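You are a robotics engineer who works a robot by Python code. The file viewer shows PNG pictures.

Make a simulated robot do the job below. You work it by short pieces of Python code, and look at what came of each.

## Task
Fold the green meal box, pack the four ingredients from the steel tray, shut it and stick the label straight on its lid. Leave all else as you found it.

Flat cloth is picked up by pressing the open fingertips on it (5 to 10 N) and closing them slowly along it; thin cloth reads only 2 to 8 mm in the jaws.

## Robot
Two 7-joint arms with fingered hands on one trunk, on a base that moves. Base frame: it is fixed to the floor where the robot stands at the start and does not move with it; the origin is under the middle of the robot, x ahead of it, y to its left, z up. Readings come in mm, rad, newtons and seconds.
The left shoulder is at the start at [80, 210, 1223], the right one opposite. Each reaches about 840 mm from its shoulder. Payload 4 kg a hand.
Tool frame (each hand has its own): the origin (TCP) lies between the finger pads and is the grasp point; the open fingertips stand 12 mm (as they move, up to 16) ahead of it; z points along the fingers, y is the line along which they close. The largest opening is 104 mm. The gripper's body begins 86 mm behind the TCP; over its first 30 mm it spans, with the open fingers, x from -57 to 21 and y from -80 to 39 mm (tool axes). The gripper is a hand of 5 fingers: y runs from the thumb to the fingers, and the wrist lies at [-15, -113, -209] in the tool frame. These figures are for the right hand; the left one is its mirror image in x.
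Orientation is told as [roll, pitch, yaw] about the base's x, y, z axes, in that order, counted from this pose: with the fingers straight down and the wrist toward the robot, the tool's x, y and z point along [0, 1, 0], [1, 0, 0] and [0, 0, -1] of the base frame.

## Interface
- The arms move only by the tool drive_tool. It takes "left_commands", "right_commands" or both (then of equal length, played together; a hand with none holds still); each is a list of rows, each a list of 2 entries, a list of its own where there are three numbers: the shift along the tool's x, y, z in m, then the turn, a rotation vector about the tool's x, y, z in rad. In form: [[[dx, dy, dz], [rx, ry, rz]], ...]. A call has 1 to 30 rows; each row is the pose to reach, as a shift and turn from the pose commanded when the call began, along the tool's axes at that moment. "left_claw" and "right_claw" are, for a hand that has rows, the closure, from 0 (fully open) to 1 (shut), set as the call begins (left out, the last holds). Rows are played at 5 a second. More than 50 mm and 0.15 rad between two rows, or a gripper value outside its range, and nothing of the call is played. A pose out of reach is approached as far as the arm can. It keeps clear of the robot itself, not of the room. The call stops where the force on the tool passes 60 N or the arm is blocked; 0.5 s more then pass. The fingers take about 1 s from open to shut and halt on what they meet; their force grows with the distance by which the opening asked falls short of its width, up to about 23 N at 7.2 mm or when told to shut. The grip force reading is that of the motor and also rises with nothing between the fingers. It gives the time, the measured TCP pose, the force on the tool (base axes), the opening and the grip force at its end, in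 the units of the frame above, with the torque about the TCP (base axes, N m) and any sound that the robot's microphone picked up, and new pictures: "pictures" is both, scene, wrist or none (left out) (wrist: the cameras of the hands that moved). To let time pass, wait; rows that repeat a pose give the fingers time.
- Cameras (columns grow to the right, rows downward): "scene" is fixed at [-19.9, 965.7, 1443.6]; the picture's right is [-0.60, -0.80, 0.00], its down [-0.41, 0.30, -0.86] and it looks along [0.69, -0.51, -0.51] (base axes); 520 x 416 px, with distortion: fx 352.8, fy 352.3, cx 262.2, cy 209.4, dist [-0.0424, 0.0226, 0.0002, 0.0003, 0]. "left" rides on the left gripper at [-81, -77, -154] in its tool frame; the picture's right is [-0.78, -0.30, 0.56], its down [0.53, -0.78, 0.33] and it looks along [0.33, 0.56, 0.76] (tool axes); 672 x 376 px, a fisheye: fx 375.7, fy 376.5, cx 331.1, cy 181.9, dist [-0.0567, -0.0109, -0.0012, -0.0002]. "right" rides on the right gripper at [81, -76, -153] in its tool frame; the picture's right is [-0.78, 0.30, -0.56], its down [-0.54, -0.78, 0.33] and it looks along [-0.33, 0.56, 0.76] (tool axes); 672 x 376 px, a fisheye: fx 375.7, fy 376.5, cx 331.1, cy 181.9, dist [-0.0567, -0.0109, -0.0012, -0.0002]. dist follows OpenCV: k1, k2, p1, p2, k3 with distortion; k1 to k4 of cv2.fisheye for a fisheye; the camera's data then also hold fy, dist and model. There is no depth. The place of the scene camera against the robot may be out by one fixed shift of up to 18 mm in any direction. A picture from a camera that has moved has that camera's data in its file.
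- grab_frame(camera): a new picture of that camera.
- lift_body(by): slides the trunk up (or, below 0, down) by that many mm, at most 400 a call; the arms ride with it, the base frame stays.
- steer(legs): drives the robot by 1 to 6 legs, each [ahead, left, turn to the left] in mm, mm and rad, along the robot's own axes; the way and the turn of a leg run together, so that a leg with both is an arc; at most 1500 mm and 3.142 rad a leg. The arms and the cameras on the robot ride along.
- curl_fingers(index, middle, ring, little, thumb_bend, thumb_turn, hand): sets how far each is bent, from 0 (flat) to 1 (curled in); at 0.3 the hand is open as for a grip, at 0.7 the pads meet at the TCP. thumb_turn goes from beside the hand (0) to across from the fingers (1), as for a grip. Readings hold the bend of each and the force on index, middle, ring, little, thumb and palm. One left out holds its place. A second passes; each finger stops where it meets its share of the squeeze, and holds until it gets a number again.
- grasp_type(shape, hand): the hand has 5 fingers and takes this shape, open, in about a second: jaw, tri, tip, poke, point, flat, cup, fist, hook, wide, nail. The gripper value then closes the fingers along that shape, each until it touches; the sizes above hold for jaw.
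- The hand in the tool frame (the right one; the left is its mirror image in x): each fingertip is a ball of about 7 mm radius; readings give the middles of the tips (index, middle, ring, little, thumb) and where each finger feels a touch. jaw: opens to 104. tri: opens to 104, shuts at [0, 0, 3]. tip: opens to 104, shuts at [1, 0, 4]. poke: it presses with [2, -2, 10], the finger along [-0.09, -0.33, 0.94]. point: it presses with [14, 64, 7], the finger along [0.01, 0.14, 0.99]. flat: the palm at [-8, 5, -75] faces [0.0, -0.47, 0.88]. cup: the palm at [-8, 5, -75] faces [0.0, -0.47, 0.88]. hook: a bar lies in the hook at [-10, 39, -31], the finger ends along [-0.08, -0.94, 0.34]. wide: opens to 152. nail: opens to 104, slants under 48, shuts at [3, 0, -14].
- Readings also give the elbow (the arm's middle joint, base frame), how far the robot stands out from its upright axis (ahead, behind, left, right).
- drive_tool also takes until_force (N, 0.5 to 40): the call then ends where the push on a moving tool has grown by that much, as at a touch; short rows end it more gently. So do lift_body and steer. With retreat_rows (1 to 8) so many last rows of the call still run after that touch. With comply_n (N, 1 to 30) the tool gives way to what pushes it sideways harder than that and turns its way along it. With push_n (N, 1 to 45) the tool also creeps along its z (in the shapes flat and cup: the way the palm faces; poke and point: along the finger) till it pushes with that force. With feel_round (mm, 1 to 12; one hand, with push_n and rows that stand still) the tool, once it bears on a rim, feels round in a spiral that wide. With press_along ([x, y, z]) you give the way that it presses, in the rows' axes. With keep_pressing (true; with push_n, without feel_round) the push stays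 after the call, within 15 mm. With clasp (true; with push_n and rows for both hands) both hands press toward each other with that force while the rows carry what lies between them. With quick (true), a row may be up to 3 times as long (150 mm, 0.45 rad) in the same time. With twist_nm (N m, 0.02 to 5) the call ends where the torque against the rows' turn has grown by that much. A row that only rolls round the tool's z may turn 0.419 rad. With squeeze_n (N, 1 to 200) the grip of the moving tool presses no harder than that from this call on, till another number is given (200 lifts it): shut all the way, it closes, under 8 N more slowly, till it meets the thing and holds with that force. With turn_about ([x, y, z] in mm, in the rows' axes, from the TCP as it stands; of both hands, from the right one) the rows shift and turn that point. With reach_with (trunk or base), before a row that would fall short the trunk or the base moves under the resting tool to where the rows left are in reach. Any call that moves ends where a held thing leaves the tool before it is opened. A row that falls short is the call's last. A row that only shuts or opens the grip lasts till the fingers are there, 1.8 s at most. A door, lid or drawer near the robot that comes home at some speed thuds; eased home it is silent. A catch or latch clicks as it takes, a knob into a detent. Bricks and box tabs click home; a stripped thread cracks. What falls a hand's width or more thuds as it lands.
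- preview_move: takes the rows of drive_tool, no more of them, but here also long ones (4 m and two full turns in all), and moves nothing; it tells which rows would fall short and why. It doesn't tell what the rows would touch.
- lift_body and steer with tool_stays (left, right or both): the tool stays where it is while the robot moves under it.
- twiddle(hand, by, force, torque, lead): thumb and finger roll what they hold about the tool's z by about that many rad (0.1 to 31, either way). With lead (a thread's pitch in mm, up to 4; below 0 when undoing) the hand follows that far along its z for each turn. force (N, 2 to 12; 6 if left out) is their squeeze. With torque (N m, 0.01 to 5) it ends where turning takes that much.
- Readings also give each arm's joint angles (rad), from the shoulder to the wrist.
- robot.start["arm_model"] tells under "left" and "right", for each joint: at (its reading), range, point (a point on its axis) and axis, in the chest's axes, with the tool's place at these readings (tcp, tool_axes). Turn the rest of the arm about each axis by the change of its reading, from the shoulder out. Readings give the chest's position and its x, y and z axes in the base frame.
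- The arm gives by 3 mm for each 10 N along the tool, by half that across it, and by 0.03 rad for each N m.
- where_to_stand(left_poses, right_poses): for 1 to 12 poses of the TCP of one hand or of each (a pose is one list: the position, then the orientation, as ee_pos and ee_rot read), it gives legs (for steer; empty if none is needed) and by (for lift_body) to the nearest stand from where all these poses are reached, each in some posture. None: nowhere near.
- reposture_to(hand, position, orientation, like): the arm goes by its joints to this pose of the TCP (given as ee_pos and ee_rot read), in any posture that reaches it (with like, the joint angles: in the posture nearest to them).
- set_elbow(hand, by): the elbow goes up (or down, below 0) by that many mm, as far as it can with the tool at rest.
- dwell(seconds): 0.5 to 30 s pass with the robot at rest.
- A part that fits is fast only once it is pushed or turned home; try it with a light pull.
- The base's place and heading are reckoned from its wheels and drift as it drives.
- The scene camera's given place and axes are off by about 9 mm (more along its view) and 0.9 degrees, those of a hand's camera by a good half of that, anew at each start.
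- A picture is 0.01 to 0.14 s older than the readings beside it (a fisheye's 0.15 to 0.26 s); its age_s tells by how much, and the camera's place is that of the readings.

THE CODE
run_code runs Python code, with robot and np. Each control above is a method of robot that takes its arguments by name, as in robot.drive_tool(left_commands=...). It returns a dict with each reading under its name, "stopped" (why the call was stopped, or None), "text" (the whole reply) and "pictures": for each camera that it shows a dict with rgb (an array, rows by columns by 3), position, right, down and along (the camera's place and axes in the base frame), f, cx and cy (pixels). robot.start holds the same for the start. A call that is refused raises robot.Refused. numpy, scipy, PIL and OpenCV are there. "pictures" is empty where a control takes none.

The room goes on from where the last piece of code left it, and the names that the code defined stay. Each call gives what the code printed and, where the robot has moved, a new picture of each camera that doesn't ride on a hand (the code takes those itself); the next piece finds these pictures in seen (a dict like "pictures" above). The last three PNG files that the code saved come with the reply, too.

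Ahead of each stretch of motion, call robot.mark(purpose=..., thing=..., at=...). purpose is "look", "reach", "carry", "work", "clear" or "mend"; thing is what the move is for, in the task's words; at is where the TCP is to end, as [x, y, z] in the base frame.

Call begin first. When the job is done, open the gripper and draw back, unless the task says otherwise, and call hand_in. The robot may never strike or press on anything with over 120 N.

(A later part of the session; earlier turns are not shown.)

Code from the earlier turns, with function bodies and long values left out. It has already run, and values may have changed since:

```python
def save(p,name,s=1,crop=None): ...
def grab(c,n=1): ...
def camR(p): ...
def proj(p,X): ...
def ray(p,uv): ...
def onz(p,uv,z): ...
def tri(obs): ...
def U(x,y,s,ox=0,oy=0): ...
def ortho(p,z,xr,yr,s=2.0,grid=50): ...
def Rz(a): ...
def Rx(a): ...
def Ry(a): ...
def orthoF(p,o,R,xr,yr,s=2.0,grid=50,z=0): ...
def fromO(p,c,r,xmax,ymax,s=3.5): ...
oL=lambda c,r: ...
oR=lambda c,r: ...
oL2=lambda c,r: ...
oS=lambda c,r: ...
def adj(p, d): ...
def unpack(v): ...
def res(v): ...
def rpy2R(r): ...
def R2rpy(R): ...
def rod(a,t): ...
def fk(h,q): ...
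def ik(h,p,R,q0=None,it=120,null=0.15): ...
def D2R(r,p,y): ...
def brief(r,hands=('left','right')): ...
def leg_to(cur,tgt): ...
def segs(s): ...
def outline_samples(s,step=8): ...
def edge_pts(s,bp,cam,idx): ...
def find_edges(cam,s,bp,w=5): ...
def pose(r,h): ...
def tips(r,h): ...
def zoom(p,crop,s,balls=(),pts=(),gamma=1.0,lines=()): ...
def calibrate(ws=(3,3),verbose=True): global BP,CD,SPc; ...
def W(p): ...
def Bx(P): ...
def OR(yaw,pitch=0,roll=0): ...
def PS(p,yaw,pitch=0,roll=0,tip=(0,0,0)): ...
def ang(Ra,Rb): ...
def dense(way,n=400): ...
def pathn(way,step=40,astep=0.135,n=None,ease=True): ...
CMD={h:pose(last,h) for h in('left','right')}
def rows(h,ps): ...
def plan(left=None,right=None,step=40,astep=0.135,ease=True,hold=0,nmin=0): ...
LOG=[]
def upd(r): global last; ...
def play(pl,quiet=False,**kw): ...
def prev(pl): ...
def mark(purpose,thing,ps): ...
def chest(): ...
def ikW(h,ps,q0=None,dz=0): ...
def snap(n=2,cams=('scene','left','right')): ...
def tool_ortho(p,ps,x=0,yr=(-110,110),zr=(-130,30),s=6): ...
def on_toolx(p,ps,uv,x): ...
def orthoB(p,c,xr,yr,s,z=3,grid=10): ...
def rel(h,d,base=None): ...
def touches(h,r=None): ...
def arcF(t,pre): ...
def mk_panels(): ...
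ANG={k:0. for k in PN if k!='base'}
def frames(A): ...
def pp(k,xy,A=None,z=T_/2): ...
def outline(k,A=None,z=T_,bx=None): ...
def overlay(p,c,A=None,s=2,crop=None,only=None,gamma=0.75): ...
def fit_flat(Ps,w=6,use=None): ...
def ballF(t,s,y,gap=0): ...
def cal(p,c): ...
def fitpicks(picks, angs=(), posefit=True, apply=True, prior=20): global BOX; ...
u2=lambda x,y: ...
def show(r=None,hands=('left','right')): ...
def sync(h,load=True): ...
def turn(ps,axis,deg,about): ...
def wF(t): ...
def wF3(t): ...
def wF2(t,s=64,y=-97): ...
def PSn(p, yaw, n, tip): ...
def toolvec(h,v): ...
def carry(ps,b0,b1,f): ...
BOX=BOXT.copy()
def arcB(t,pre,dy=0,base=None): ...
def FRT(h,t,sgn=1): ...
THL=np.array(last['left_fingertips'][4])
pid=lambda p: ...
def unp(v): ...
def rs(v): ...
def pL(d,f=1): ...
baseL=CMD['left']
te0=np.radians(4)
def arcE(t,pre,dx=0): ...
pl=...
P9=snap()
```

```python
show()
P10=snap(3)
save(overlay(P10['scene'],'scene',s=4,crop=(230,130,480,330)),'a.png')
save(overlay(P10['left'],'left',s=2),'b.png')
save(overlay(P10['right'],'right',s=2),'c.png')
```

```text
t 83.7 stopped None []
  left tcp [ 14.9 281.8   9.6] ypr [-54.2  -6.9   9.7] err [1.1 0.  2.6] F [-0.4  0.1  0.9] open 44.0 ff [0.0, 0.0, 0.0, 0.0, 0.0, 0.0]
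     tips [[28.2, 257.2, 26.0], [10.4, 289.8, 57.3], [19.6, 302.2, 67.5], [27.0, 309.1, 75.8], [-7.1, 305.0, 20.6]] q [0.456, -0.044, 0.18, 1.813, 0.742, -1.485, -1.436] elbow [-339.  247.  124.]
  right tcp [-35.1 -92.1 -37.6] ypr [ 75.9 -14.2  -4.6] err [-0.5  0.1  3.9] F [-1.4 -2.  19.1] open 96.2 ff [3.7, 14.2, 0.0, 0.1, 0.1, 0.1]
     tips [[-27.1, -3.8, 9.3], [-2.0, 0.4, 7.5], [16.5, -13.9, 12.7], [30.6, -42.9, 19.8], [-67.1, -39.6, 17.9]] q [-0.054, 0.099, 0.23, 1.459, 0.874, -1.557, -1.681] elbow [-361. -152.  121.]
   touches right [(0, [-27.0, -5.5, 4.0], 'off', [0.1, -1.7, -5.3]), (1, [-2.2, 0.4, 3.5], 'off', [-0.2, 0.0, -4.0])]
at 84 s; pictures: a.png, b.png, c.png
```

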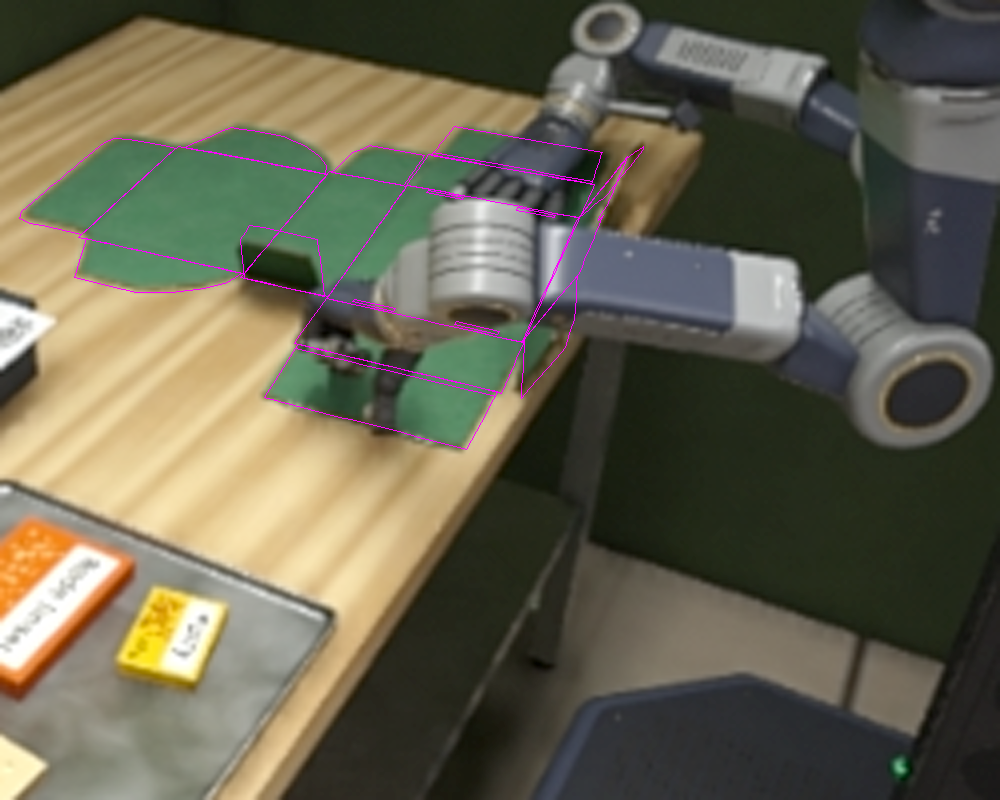

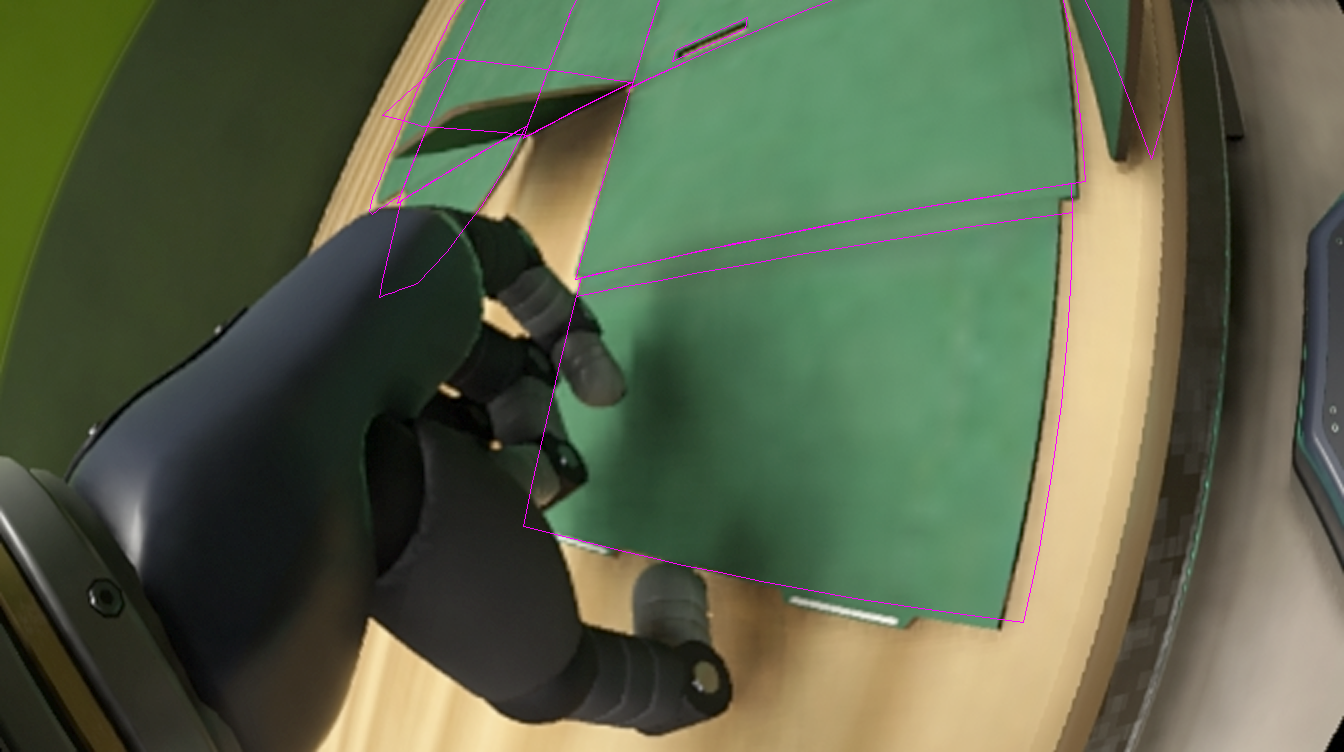

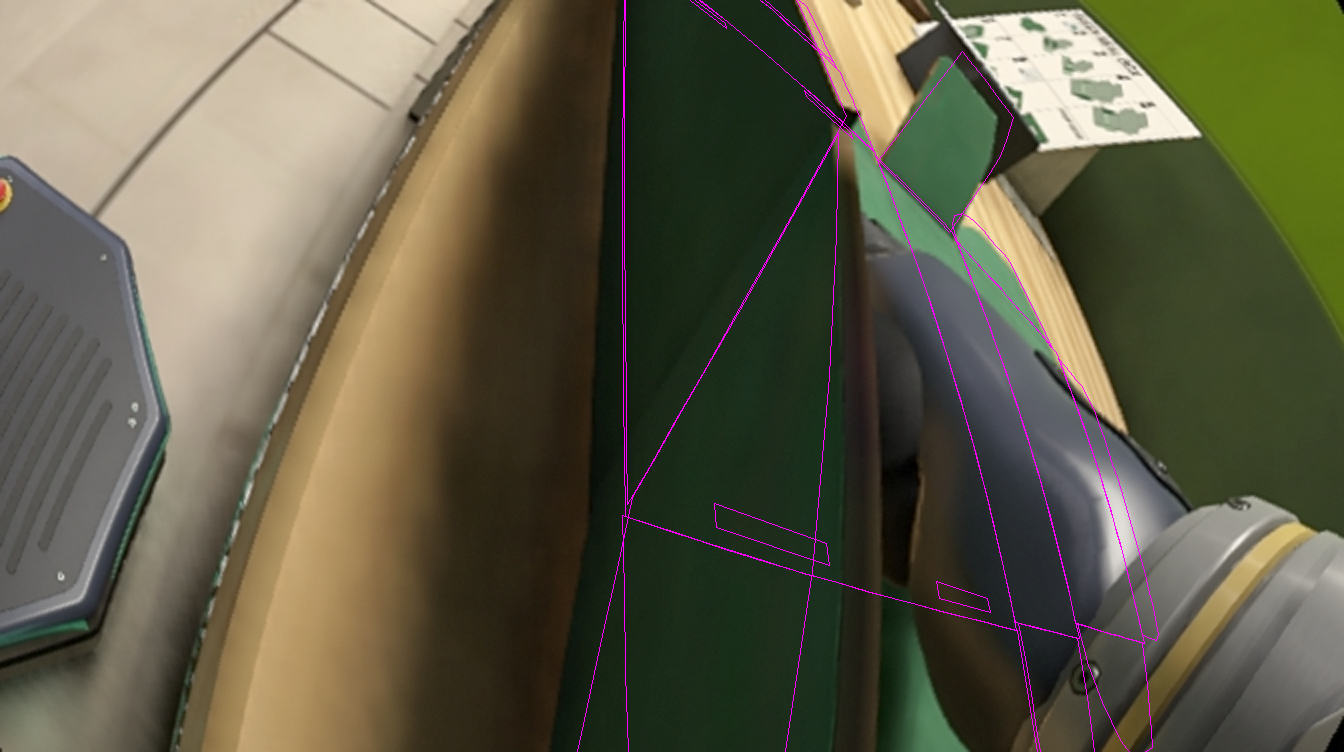

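```python
h2=lambda x,y,s=2,c=(0,0): np.array([(x+0.5)/s-0.5+c[0],(y+0.5)/s-0.5+c[1]])
L=P10['left'];Rr=P10['right'];S=P10['scene']
picks=[('left',L,'inL',(-81,298),3,h2(1000,627)),('left',L,'sideL',(-87.5,211.5),3,h2(1077,197)),('left',L,'base',(45.5,121.3),3,h2(711,38)),
('left',L,'ebL',(151.6,206.5),1.5,h2(395,156)),('left',L,'ebL',(90.3,206.5),1.5,h2(460,108)),
('right',Rr,'ebL',(90.3,206.5),3,h2(943,55)),('right',Rr,'ebL',(151.6,206.5),3,h2(997,120)),
('scene',S,'inL',(81,298),3,h2(264,397,4,(230,130))),('scene',S,'inL',(-81,298),3,h2(464,450,4,(230,130))),
('scene',S,'ebL',(151.6,206.5),1.5,h2(243,243,4,(230,130))),('scene',S,'ebL',(90.3,206.5),1.5,h2(312,255,4,(230,130))),
('scene',S,'tuck',(417,92),3,h2(24,208,4,(230,130))),
('left',L,'efL',(-90.3,206.5),1.5,h2(1119,160))]
bx,A=fitpicks(picks,('ebL','efL'),apply=False)
bp=fit_flat({'scene':S},w=4,use=[4,5,6,7,8,12,13,14,15])
bp=fit_flat({'left':L},w=14,use=[4,5,6,7,8])
save(zoom(L,(180,0,420,150),5,gamma=0.7),'a.png')
save(zoom(S,(250,160,350,240),10,gamma=0.7),'b.png')
```

```text
shift [-3.63 -0.78] turn -1.56 {'ebL': 51.0, 'efL': -6.7} res [0.4 4.3 1.7 1.6 1.7 2.6 2.9 1.2 1.1 0.4 1.  1.2 3.8]
{'scene': 87} rms 0.26 shift [-2.48 -2.73  3.  ] turn -1.21
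{'left': 11} rms 0.2 shift [-11.49  -3.23   3.  ] turn -3.47
at 84 s; pictures: a.png, b.png
```

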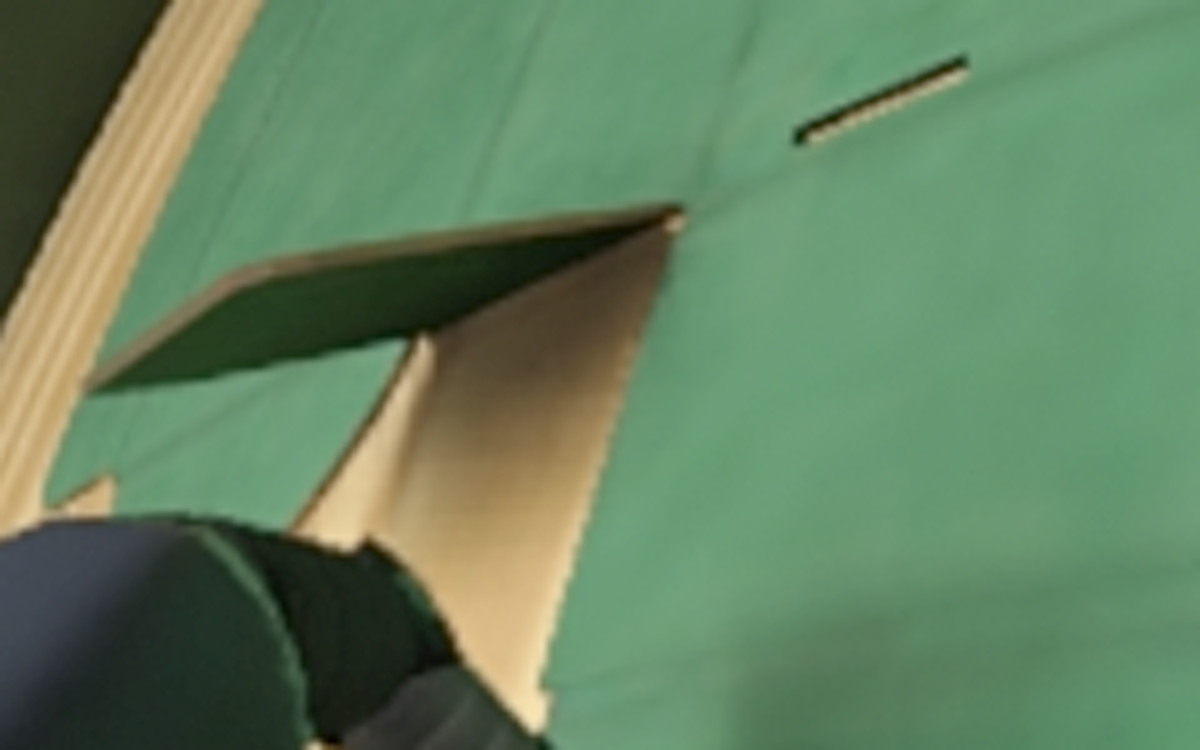

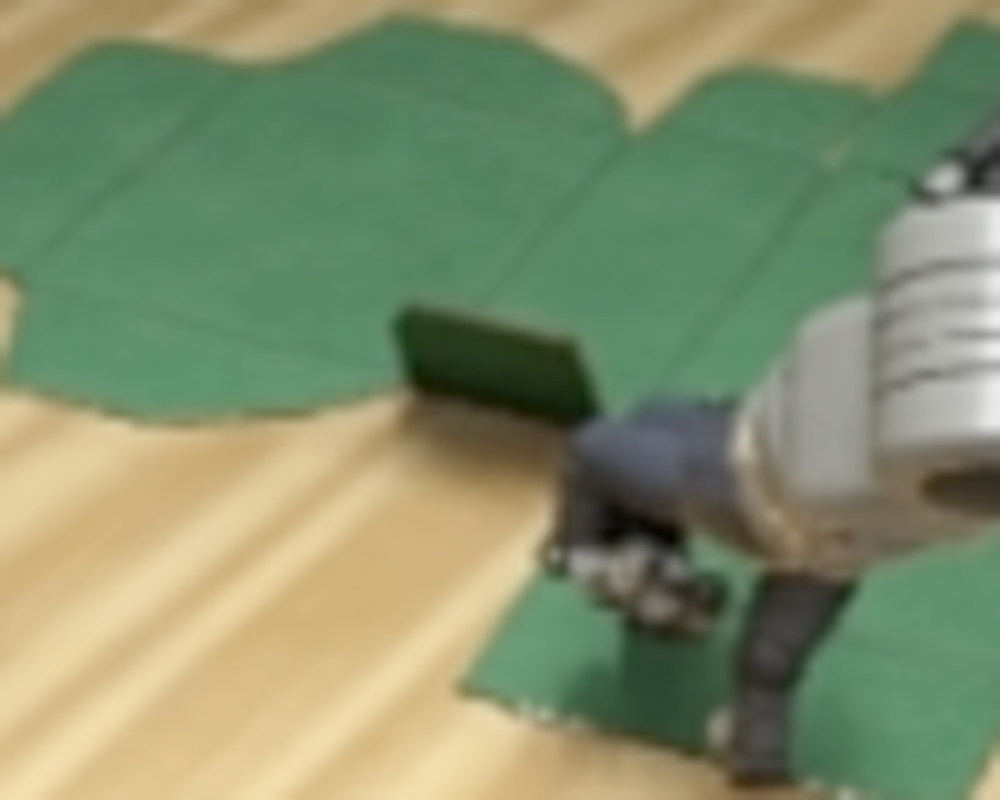

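```python
bx,A=fitpicks(picks,('ebL','efL'),apply=True)
for r in LOG[-9:]:
    if 'left_ee_pos' in r:
        print(r['time_s'],Bx(tips(r,'left'))[4].round(1),(np.array(r['left_force'])@Rz(BOX[3])).round(1),r['left_finger forces'],r['stopped'])
show()
print(THL)
```

```text
shift [-3.63 -0.78] turn -1.56 {'ebL': 51.0, 'efL': -6.7} res [0.4 4.3 1.7 1.6 1.7 2.6 2.9 1.2 1.1 0.4 1.  1.2 3.8]
69.1 [262.4 202.3  25.1] [6.7 3.6 0.6] [7.2, 0.0, 0.0, 0.0, 0.0, 0.0] None
70.6 [256.1 201.4  67.7] [ 6.6  1.6 -0.2] [5.8, 0.0, 0.1, 0.0, 0.0, 0.0] None
72.8 [179.  200.8 196.6] [-0.3 -0.6 -0.3] [0.0, 0.0, 0.0, 0.0, 0.0, 0.0] None
74.8 [108.1 222.4  15.9] [0.5 0.5 0.1] [0.0, 0.0, 0.1, 0.1, 0.0, 0.0] None
75.9 [108.4 220.7   7.6] [1.  0.5 3.7] [0.1, 0.0, 0.1, 0.0, 3.6, 0.1] None
77.6 [110.4 214.3   8.7] [ 1.5  8.4 -0.5] [0.0, 0.0, 0.0, 0.0, 8.2, 0.0] None
79.2 [111.7 198.7  55.6] [0.8 4.3 1.9] [0.0, 0.0, 0.0, 0.0, 5.0, 0.0] None
81.4 [111.  105.4  87.1] [-1.7 -1.3  3.9] [0.0, 0.0, 0.1, 0.0, 3.4, 0.0] None
83.7 [-11.8 305.6  20.6] [-0.4  0.1  0.9] [0.0, 0.0, 0.0, 0.0, 0.0, 0.0] None
t 83.7 stopped None []
  left tcp [ 10.8 283.    9.6] ypr [-52.6  -6.9   9.7] err [1.1 0.  2.6] F [-0.4  0.1  0.9] open 44.0 ff [0.0, 0.0, 0.0, 0.0, 0.0, 0.0]
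     tips [[24.7, 258.8, 26.0], [6.1, 290.9, 57.3], [14.9, 303.5, 67.5], [22.2, 310.6, 75.8], [-11.8, 305.6, 20.6]] q [0.456, -0.044, 0.18, 1.813, 0.742, -1.485, -1.436] elbow [-342.  239.  124.]
  right tcp [-28.9 -92.1 -37.6] ypr [ 77.4 -14.2  -4.6] err [-0.5  0.1  3.9] F [-1.4 -2.  19.1] open 96.2 ff [3.7, 14.2, 0.0, 0.1, 0.1, 0.1]
     tips [[-23.4, -3.6, 9.3], [1.6, 1.2, 7.5], [20.4, -12.6, 12.7], [35.4, -41.2, 19.8], [-62.4, -40.6, 17.9]] q [-0.054, 0.099, 0.23, 1.459, 0.874, -1.557, -1.681] elbow [-353. -161.  121.]
   touches right [(0, [-23.2, -5.3, 4.0], 'off', [0.1, -1.7, -5.3]), (1, [1.4, 1.2, 3.5], 'off', [-0.2, 0.0, -4.0])]
[ -0.8 -30.8 -15.2]
at 84 s; pictures: none, as the robot has not moved
```

```python
sync('left',False)
oL=(-54,-7,10)
a=PS((-7,309.5,15),*oL,tip=THL); b=PS((-6,310,4),*oL,tip=THL)
mark('reach','green meal box: left inner wall',b)
r=play(plan(left=[a,b],step=6,ease=False),until_force=2.0)
```

```text
t 85.1 stopped stopped in row 4 (left hand): the force on the tool changed by as much as was asked; the commanded pose now lies on the row's line, as far along as the tool got []
  left tcp [ 16.  286.   -4.8] ypr [-53.8  -6.9  10.3] err [0. 0. 0.] F [ 0.1  0.5 -1.3] open 44.0 ff [0.0, 0.1, 0.0, 0.0, 0.2, 0.0]
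     tips [[29.3, 261.4, 11.6], [11.1, 293.7, 42.9], [20.1, 306.1, 53.2], [27.4, 312.9, 61.6], [-5.2, 309.5, 6.0]] q [0.456, -0.028, 0.182, 1.758, 0.745, -1.463, -1.484] elbow [-336.  241.  119.]
at 85 s; pictures: scene
```

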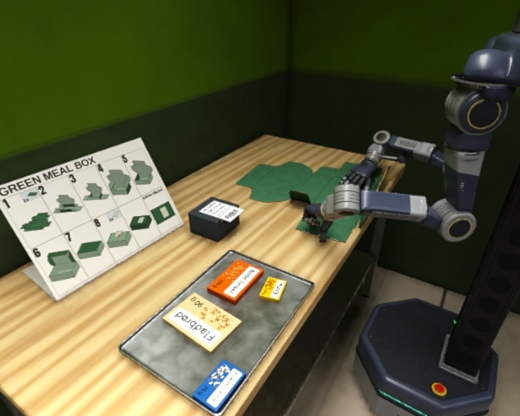

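```python
baseL=CMD['left']
t0=Bx(baseL[0]+baseL[1]@THL); print(t0)
a=rel('left',(0,-2,-1.3)); b=rel('left',(0,299.5-t0[1],-1.0))
mark('work','green meal box: left inner wall',b)
r=play(plan(left=[a,b],step=3,ease=False,hold=1))
Pq=snap(2,('left',)); save(zoom(Pq['left'],(230,200,480,376),5,gamma=0.7),'a.png')
```

```text
[ -5.95 310.04   6.22]
t 86.6 stopped None []
  left tcp [ 16.6 279.3  -3.8] ypr [-53.6  -6.6  10.5] err [0.6 3.8 2. ] F [-2.2 11.6  4.2] open 45.4 ff [0.1, 0.1, 0.0, 0.0, 11.7, 0.1]
     tips [[30.0, 254.6, 12.4], [11.6, 286.6, 44.0], [20.6, 299.0, 54.4], [27.8, 305.8, 62.8], [-3.0, 304.0, 6.4]] q [0.438, -0.04, 0.166, 1.772, 0.733, -1.44, -1.461] elbow [-342.  239.  125.]
   touches left [(4, [-4.7, 297.8, -1.2], 'off', [-1.7, -6.2, -7.5])]
at 87 s; pictures: scene, a.png
```

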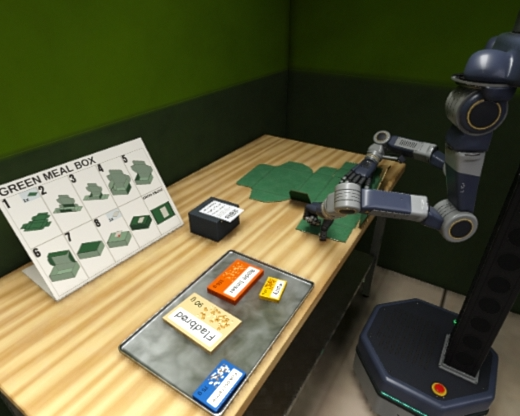

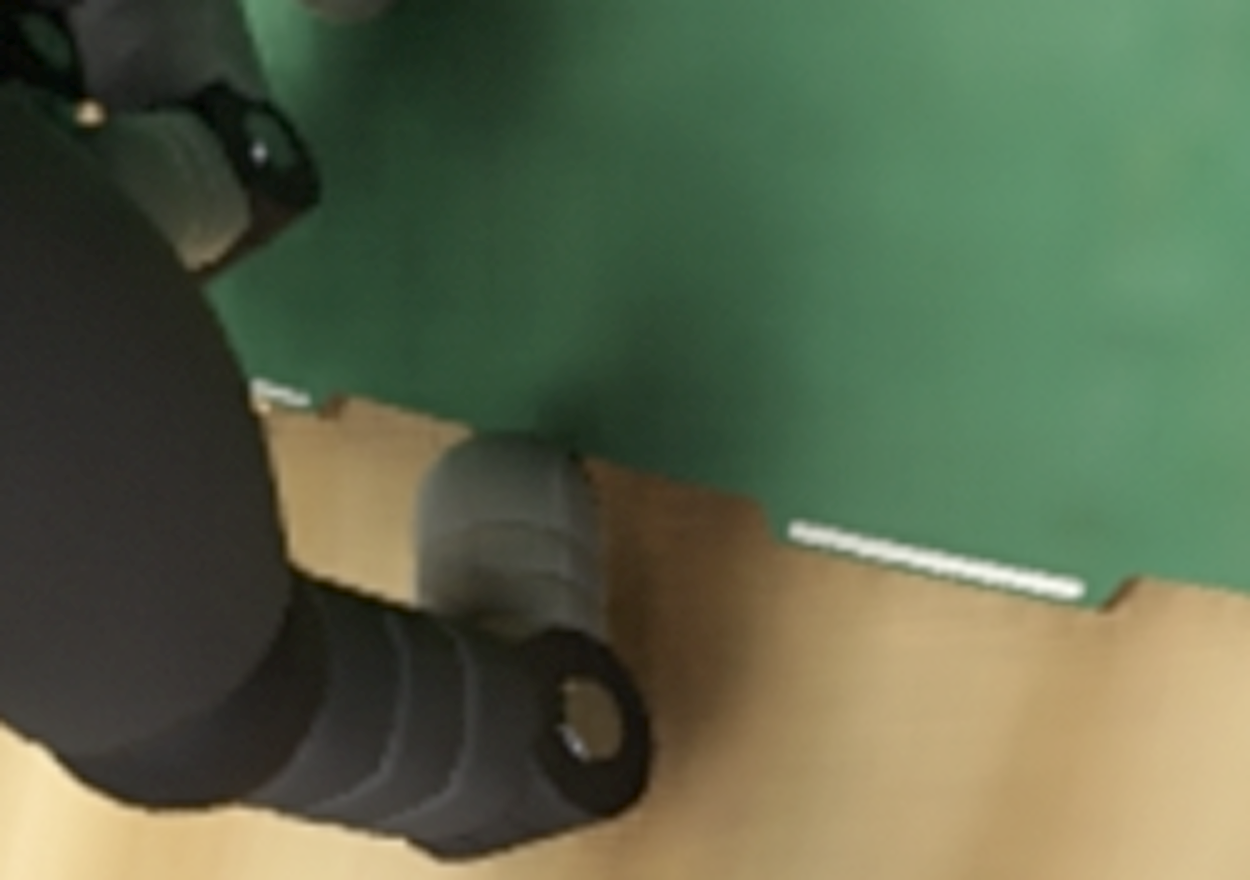

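```python
def Epath(ts,ps,pre):
    a=np.radians(ts); b=np.radians(ts+ps)
    # side hinge 128, two creases 7 apart share psi
    m=np.radians(ts+ps/2)
    e=np.array([128,1.5])+83.5*np.array([np.cos(a),np.sin(a)])+7*np.array([np.cos(m),np.sin(m)])+(79.5-pre)*np.array([np.cos(b),np.sin(b)])
    return e
baseL=rel('left',(0,4.5,1.0))     # pose with the nail just at the edge, panel flat
def LE(ts,ps,pre,dx=0):
    e=Epath(ts,ps,pre)-np.array([298,1.5]); return rel('left',(dx,e[0],e[1]),baseL)
way=[LE(1.5,1,4.3),LE(5,3.5,4),LE(9,6,4),LE(11,9,4),LE(8,20,5),LE(4,32,4.5),LE(0,44,4)]
for w in way: print(Bx(w[0]+w[1]@THL).round(1))
mark('work','green meal box: left inner wall',way[-1])
r=play(plan(left=way,step=9,ease=True))
show(r,['right'])
Pq=snap(2); save(Pq['left'],'a.png',2); save(zoom(Pq['scene'],(240,170,400,270),6,gamma=0.7),'b.png')
```

```text
[ -6.  299.6  11.9]
[ -6.  298.8  25.5]
[ -6.  296.2  40.3]
[ -6.  293.7  49.8]
[ -6.  289.1  55. ]
[ -6.  284.6  58.5]
[ -6.  278.3  61.3]
t 88.8 stopped None []
  left tcp [ 16.5 258.7  53.5] ypr [-53.6  -6.6  10.6] err [0.5 4.4 3.2] F [-0.4 12.6  9.8] open 43.5 ff [0.1, 0.0, 0.0, 0.0, 15.7, 0.0]
     tips [[29.9, 234.0, 69.7], [11.5, 266.0, 101.3], [20.4, 278.3, 111.7], [27.7, 285.1, 120.2], [-4.7, 282.5, 64.9]] q [0.403, -0.005, 0.136, 1.941, 0.695, -1.552, -1.281] elbow [-332.  240.  122.]
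   touches left [(4, [-4.6, 275.2, 57.6], 'off', [0.0, -7.3, -7.3])]
t 88.8 stopped None []
  right tcp [-30.2 -92.6 -38.7] ypr [ 77.2 -14.2  -4.5] err [-1.7 -0.4  2.8] F [-0.8 -6.7 15.9] open 0.0 ff [4.5, 11.8, 0.0, 0.1, 0.1, 0.0]
     tips [[-24.6, -4.2, 8.3], [0.6, 0.4, 7.9], [19.6, -13.3, 11.6], [34.4, -42.0, 18.6], [-63.3, -41.0, 16.9]] q [-0.052, 0.099, 0.232, 1.456, 0.873, -1.557, -1.681] elbow [-353. -161.  121.]
   touches right [(0, [-23.6, -4.7, 3.2], 'off', [1.0, -0.5, -5.0]), (1, [-0.0, 0.7, 3.1], 'off', [-0.7, 0.3, -4.8])]
at 89 s; pictures: scene, a.png, b.png
```

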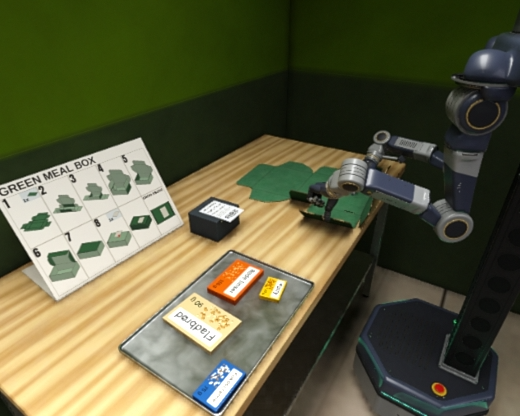

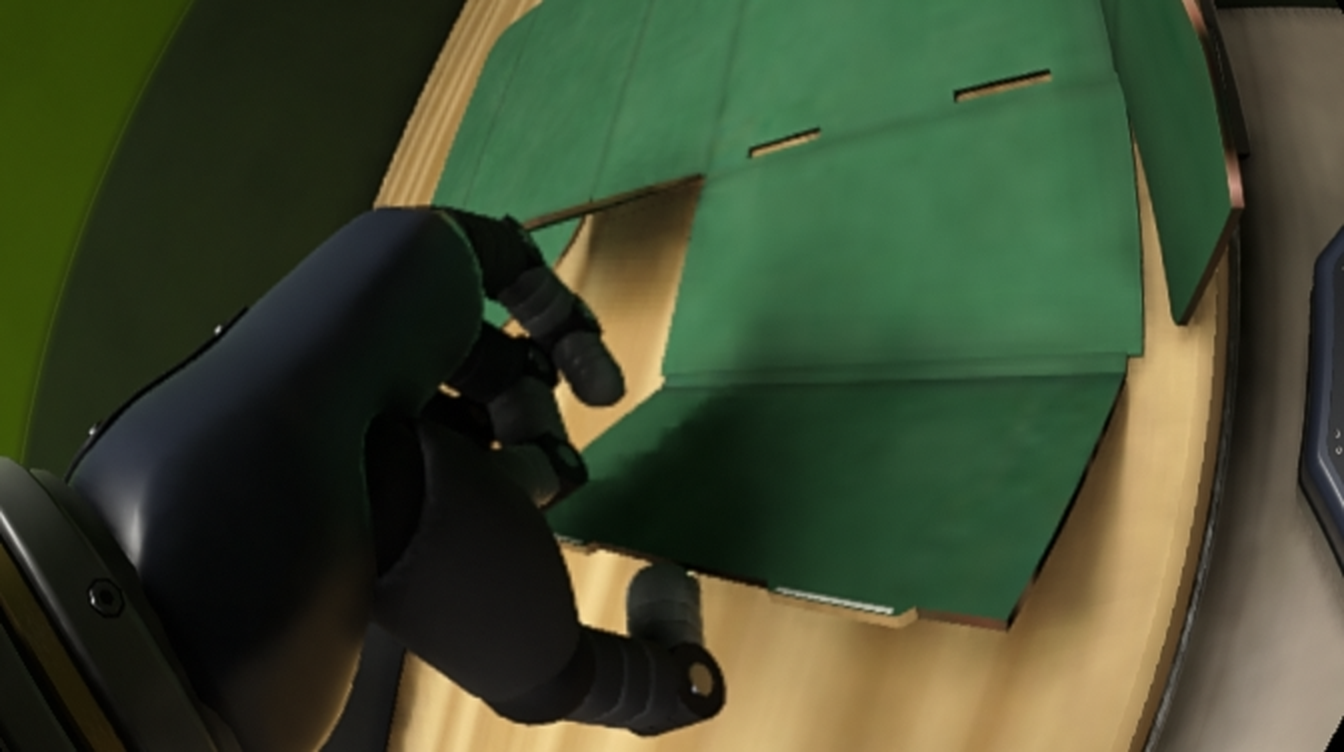

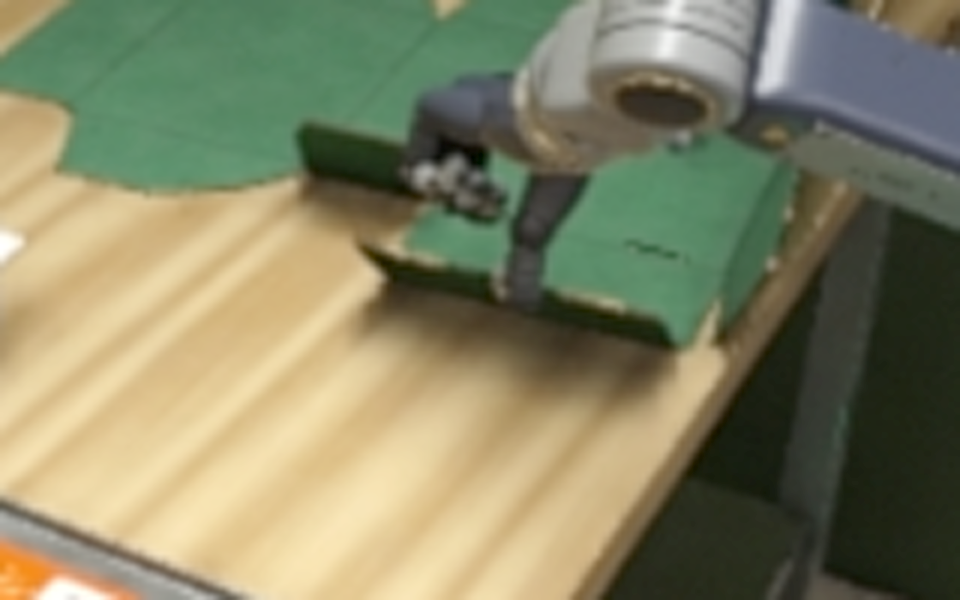

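```python
def LE2(ps,pre,p1=8,dx=0):
    m=np.radians(p1); b=np.radians(ps)
    e=np.array([211.5,1.5])+7*np.array([np.cos(m),np.sin(m)])+(79.5-pre)*np.array([np.cos(b),np.sin(b)])-np.array([298,1.5])
    return rel('left',(dx,e[0],e[1]),baseL)
print(Bx(LE2(44,4.5)[0])-Bx(CMD['left'][0]))
way=[LE2(50,3.6,8),LE2(60,2.9,10),LE2(72,2.7,12),LE2(84,2.7,14),LE2(96,2.7,15),LE2(108,2.7,15)]
for w in way: print(Bx(w[0]+w[1]@THL).round(1))
mark('work','green meal box: left inner wall',way[-1])
r=play(plan(left=way,step=12,ease=True))
Pq=snap(2); save(Pq['left'],'a.png',2); save(zoom(Pq['scene'],(240,170,400,270),6,gamma=0.7),'b.png')
```

```text
[ 0.    0.08 -2.  ]
[ -6.  273.2  65.3]
[ -6.  262.7  73.8]
[ -6.  248.1  80.7]
[ -6.  232.3  84.3]
[ -6.  216.2  84.4]
[ -6.  200.5  81.1]
t 91.1 stopped None []
  left tcp [ 17.5 173.   74.6] ypr [-53.8  -6.8  10.4] err [ 1.6 -3.5  4.5] F [ 1.4 -1.4  6.7] open 44.7 ff [0.1, 0.0, 0.0, 0.1, 6.6, 0.0]
     tips [[30.9, 148.3, 90.9], [12.6, 180.5, 122.4], [21.6, 192.9, 132.7], [28.9, 199.7, 141.1], [-5.1, 195.3, 85.5]] q [0.237, -0.042, -0.033, 2.049, 0.546, -1.433, -0.986] elbow [-346.  248.  124.]
   touches left [(4, [-5.7, 188.9, 78.0], 'off', [-0.6, -6.4, -7.5])]
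at 91 s; pictures: scene, a.png, b.png
```

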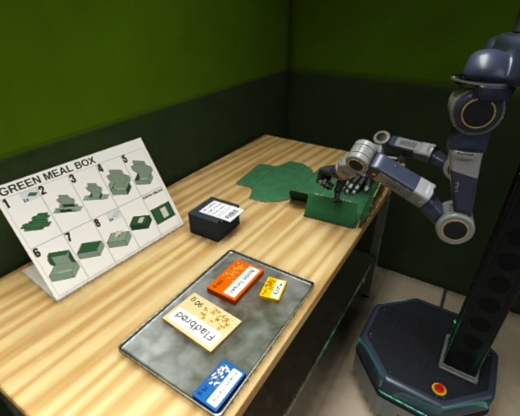

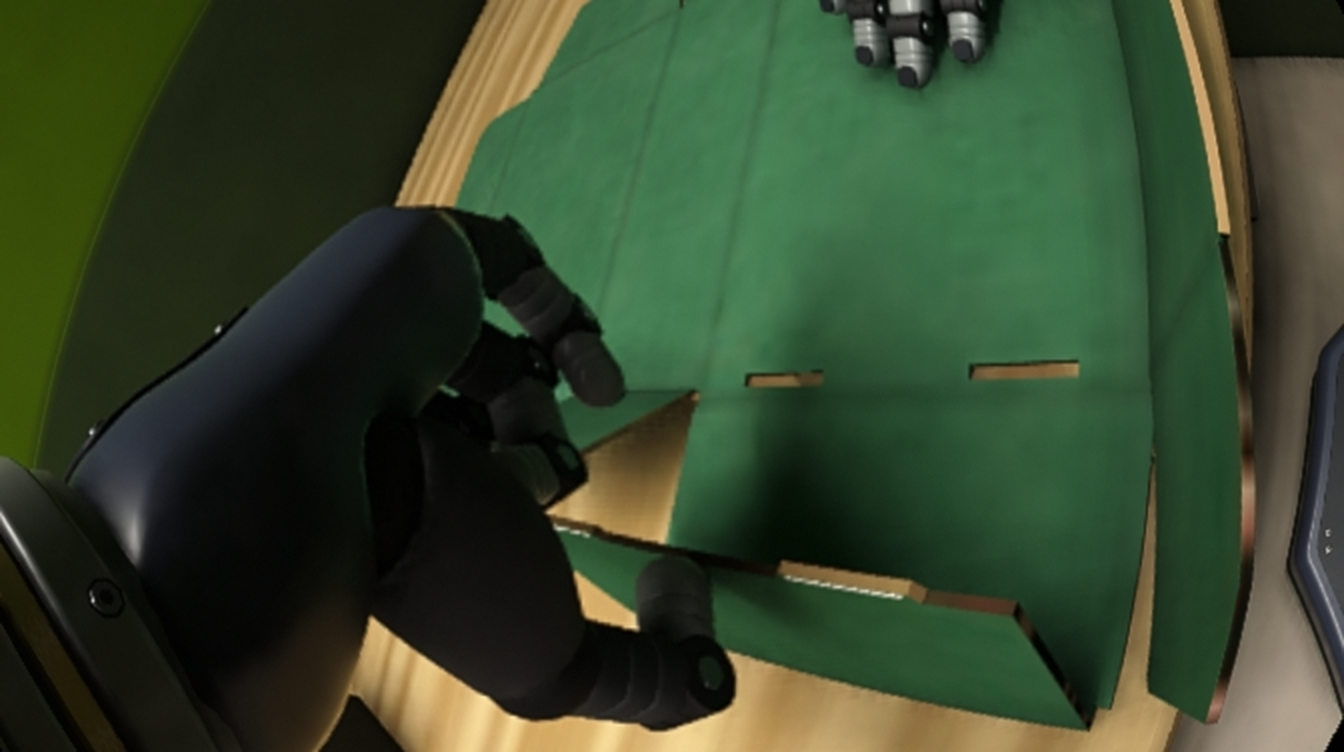

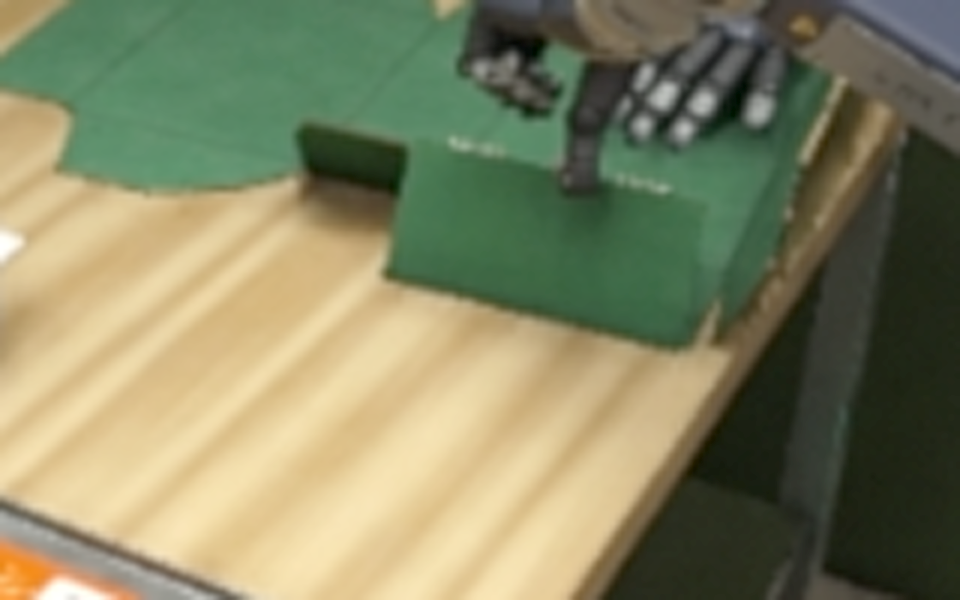

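```python
print([ (j['range']) for j in robot.start['arm_model']['left']['joints']] if 'joints' in robot.start['arm_model']['left'] else robot.start['arm_model']['left'])
TIPL=(-1,0,4)
def earP(th,xe=143,rho=68,y=125):
    t=np.radians(th); s=xe-87
    return np.array([87+s*np.cos(t)-rho*np.sin(t),y,1.5+s*np.sin(t)+rho*np.cos(t)])
for yaw in (-90,-80):
  for th,tl in((0,0),(0,-15),(45,10),(92,25),(92,35)):
    ps=PS(earP(th),yaw,0,0,tip=TIPL); ps=turn(ps,(0,-1,0),tl,earP(th))
    q,ep,er,pts=ikW('left',ps); print(yaw,th,tl,np.round(q,2),round(ep,1),round(er,3),pts[3].round(0),pts[5].round(0))
save(zoom(Pq['left'],(460,270,640,376),6,gamma=0.6),'a.png')
```

```text
{'at': [0.04939, 0.50772, -0.02932, 2.02964, 0.02705, -1.89002, -0.00192], 'range': [[-1.8675, 1.8675], [-1.15192, 2.16421], [-2.56563, 2.56563], [0.03491, 2.56563], [-2.86234, 2.86234], [-2.00713, 2.00713], [-3.00197, 3.00197]], 'point': [[77.1, 209.8, 70.3], [77.2, 209.8, 0.3], [121.1, 212.0, -78.2], [206.0, 216.8, -271.3], [243.9, 216.4, -180.8], [359.5, 216.7, -12.7], [401.8, 216.7, -68.5]], 'axis': [[-0.0023, -0.0002, 1.0], [0.0494, -0.9988, 0.0], [-0.4876, -0.0241, 0.8728], [0.0238, -0.9996, -0.0143], [-0.5665, -0.0017, -0.824], [0.0015, -1.0, 0.001], [-0.6046, -0.0001, 0.7965]], 'slides': [False, False, False, False, False, False, False], 'tcp': [473.7, 201.8, -221.6], 'tool_axes': [[0.0, 1.0, 0.0001], [1.0, 0.0, 0.0035], [0.0035, 0.0001, -1.0]]}
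-90 0 0 [ 0.53  0.91 -0.92  1.07  1.29 -1.46 -1.2 ] 0.0 0.0 [-112.  357.  229.] [159. 238. 283.]
-90 0 -15 [ 0.34  1.02 -0.75  0.69  1.31 -1.63 -1.23] 0.0 0.0 [-76. 318. 256.] [214. 238. 271.]
-90 45 10 [ 0.84  0.76 -1.15  1.59  1.18 -1.39 -1.06] 0.0 0.0 [-177.  397.  200.] [ 57. 238. 302.]
-90 92 25 [ 0.17  0.02 -0.09  1.93  0.63 -1.51 -1.56] 0.0 0.0 [-328.  252.  123.] [-59. 238. 255.]
-90 92 35 [-0.52 -0.14  0.53  2.    0.67 -1.25 -1.65] 0.0 0.0 [-369.  278.  129.] [-92. 238. 239.]
-80 0 0 [ 0.58  0.85 -0.93  1.18  1.2  -1.39 -1.01] 0.0 0.0 [-128.  362.  217.] [139. 240. 283.]
-80 0 -15 [ 0.42  0.98 -0.82  0.84  1.29 -1.55 -1.02] 0.0 0.0 [-89. 335. 245.] [194. 240. 277.]
-80 45 10 [ 0.86  0.65 -1.1   1.66  1.04 -1.37 -0.92] 0.0 0.0 [-199.  381.  179.] [ 38. 239. 299.]
-80 92 25 [-0.11 -0.05  0.18  1.97  0.63 -1.37 -1.44] 0.0 0.0 [-351.  255.  125.] [-77. 240. 247.]
-80 92 35 [-0.62 -0.24  0.57  2.02  0.7  -1.06 -1.48] 0.0 0.0 [-388.  302.  136.] [-109.  240.  228.]
at 91 s; pictures: a.png
```

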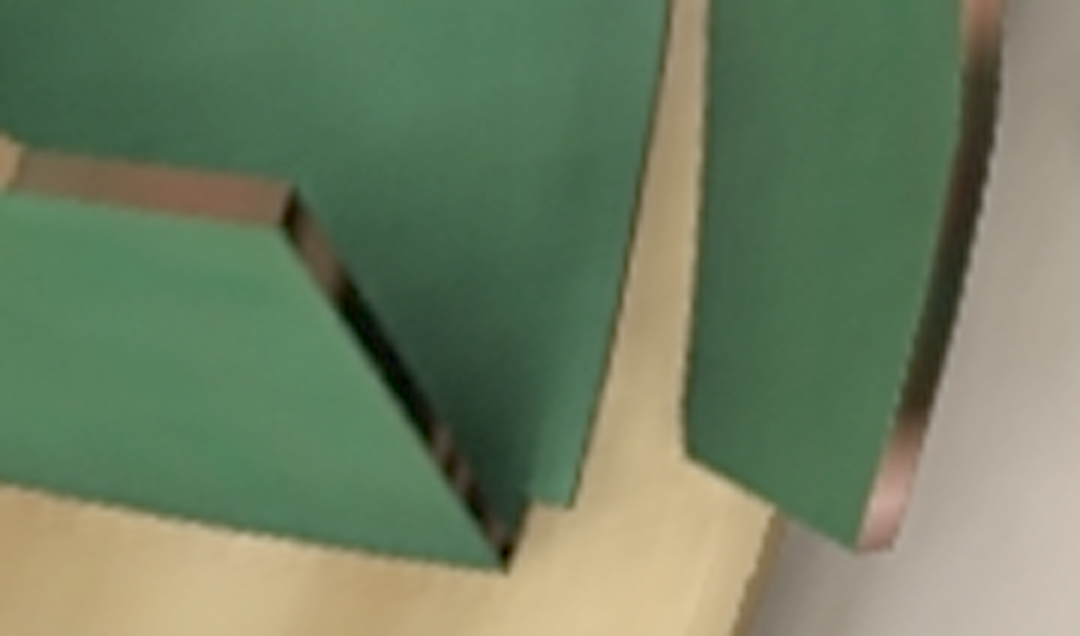

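```python
way=[LE2(118,2.8,18),LE2(128,3.0,22),LE2(138,3.2,26)]
for w in way: print(Bx(w[0]+w[1]@THL).round(1))
mark('work','green meal box: left inner wall',way[-1])
r=play(plan(left=way,step=13,ease=True))
Pq=snap(2); save(Pq['left'],'a.png',2); save(zoom(Pq['scene'],(240,170,400,270),6,gamma=0.7),'b.png');save(zoom(Pq['left'],(440,250,640,376),6,gamma=0.6),'c.png')
```

```text
[ -6.  188.1  76.1]
[ -6.  176.9  69.1]
[ -6.  167.1  60.3]
t 92.6 stopped None []
  left tcp [ 15.9 141.3  51.7] ypr [-53.8  -6.8  10.4] err [-0.1 -1.8  2.4] F [-0.7  0.9  0.7] open 45.6 ff [0.1, 0.0, 0.0, 0.0, 1.4, 0.0]
     tips [[29.3, 116.6, 68.0], [11.0, 148.8, 99.5], [20.0, 161.2, 109.8], [27.3, 168.0, 118.2], [-5.8, 166.4, 62.6]] q [0.176, -0.087, -0.099, 2.0, 0.478, -1.295, -0.929] elbow [-362.  253.  126.]
   touches left [(4, [-6.9, 157.8, 53.5], 'off', [-1.1, -8.7, -9.1])]
at 93 s; pictures: scene, a.png, b.png, c.png
```

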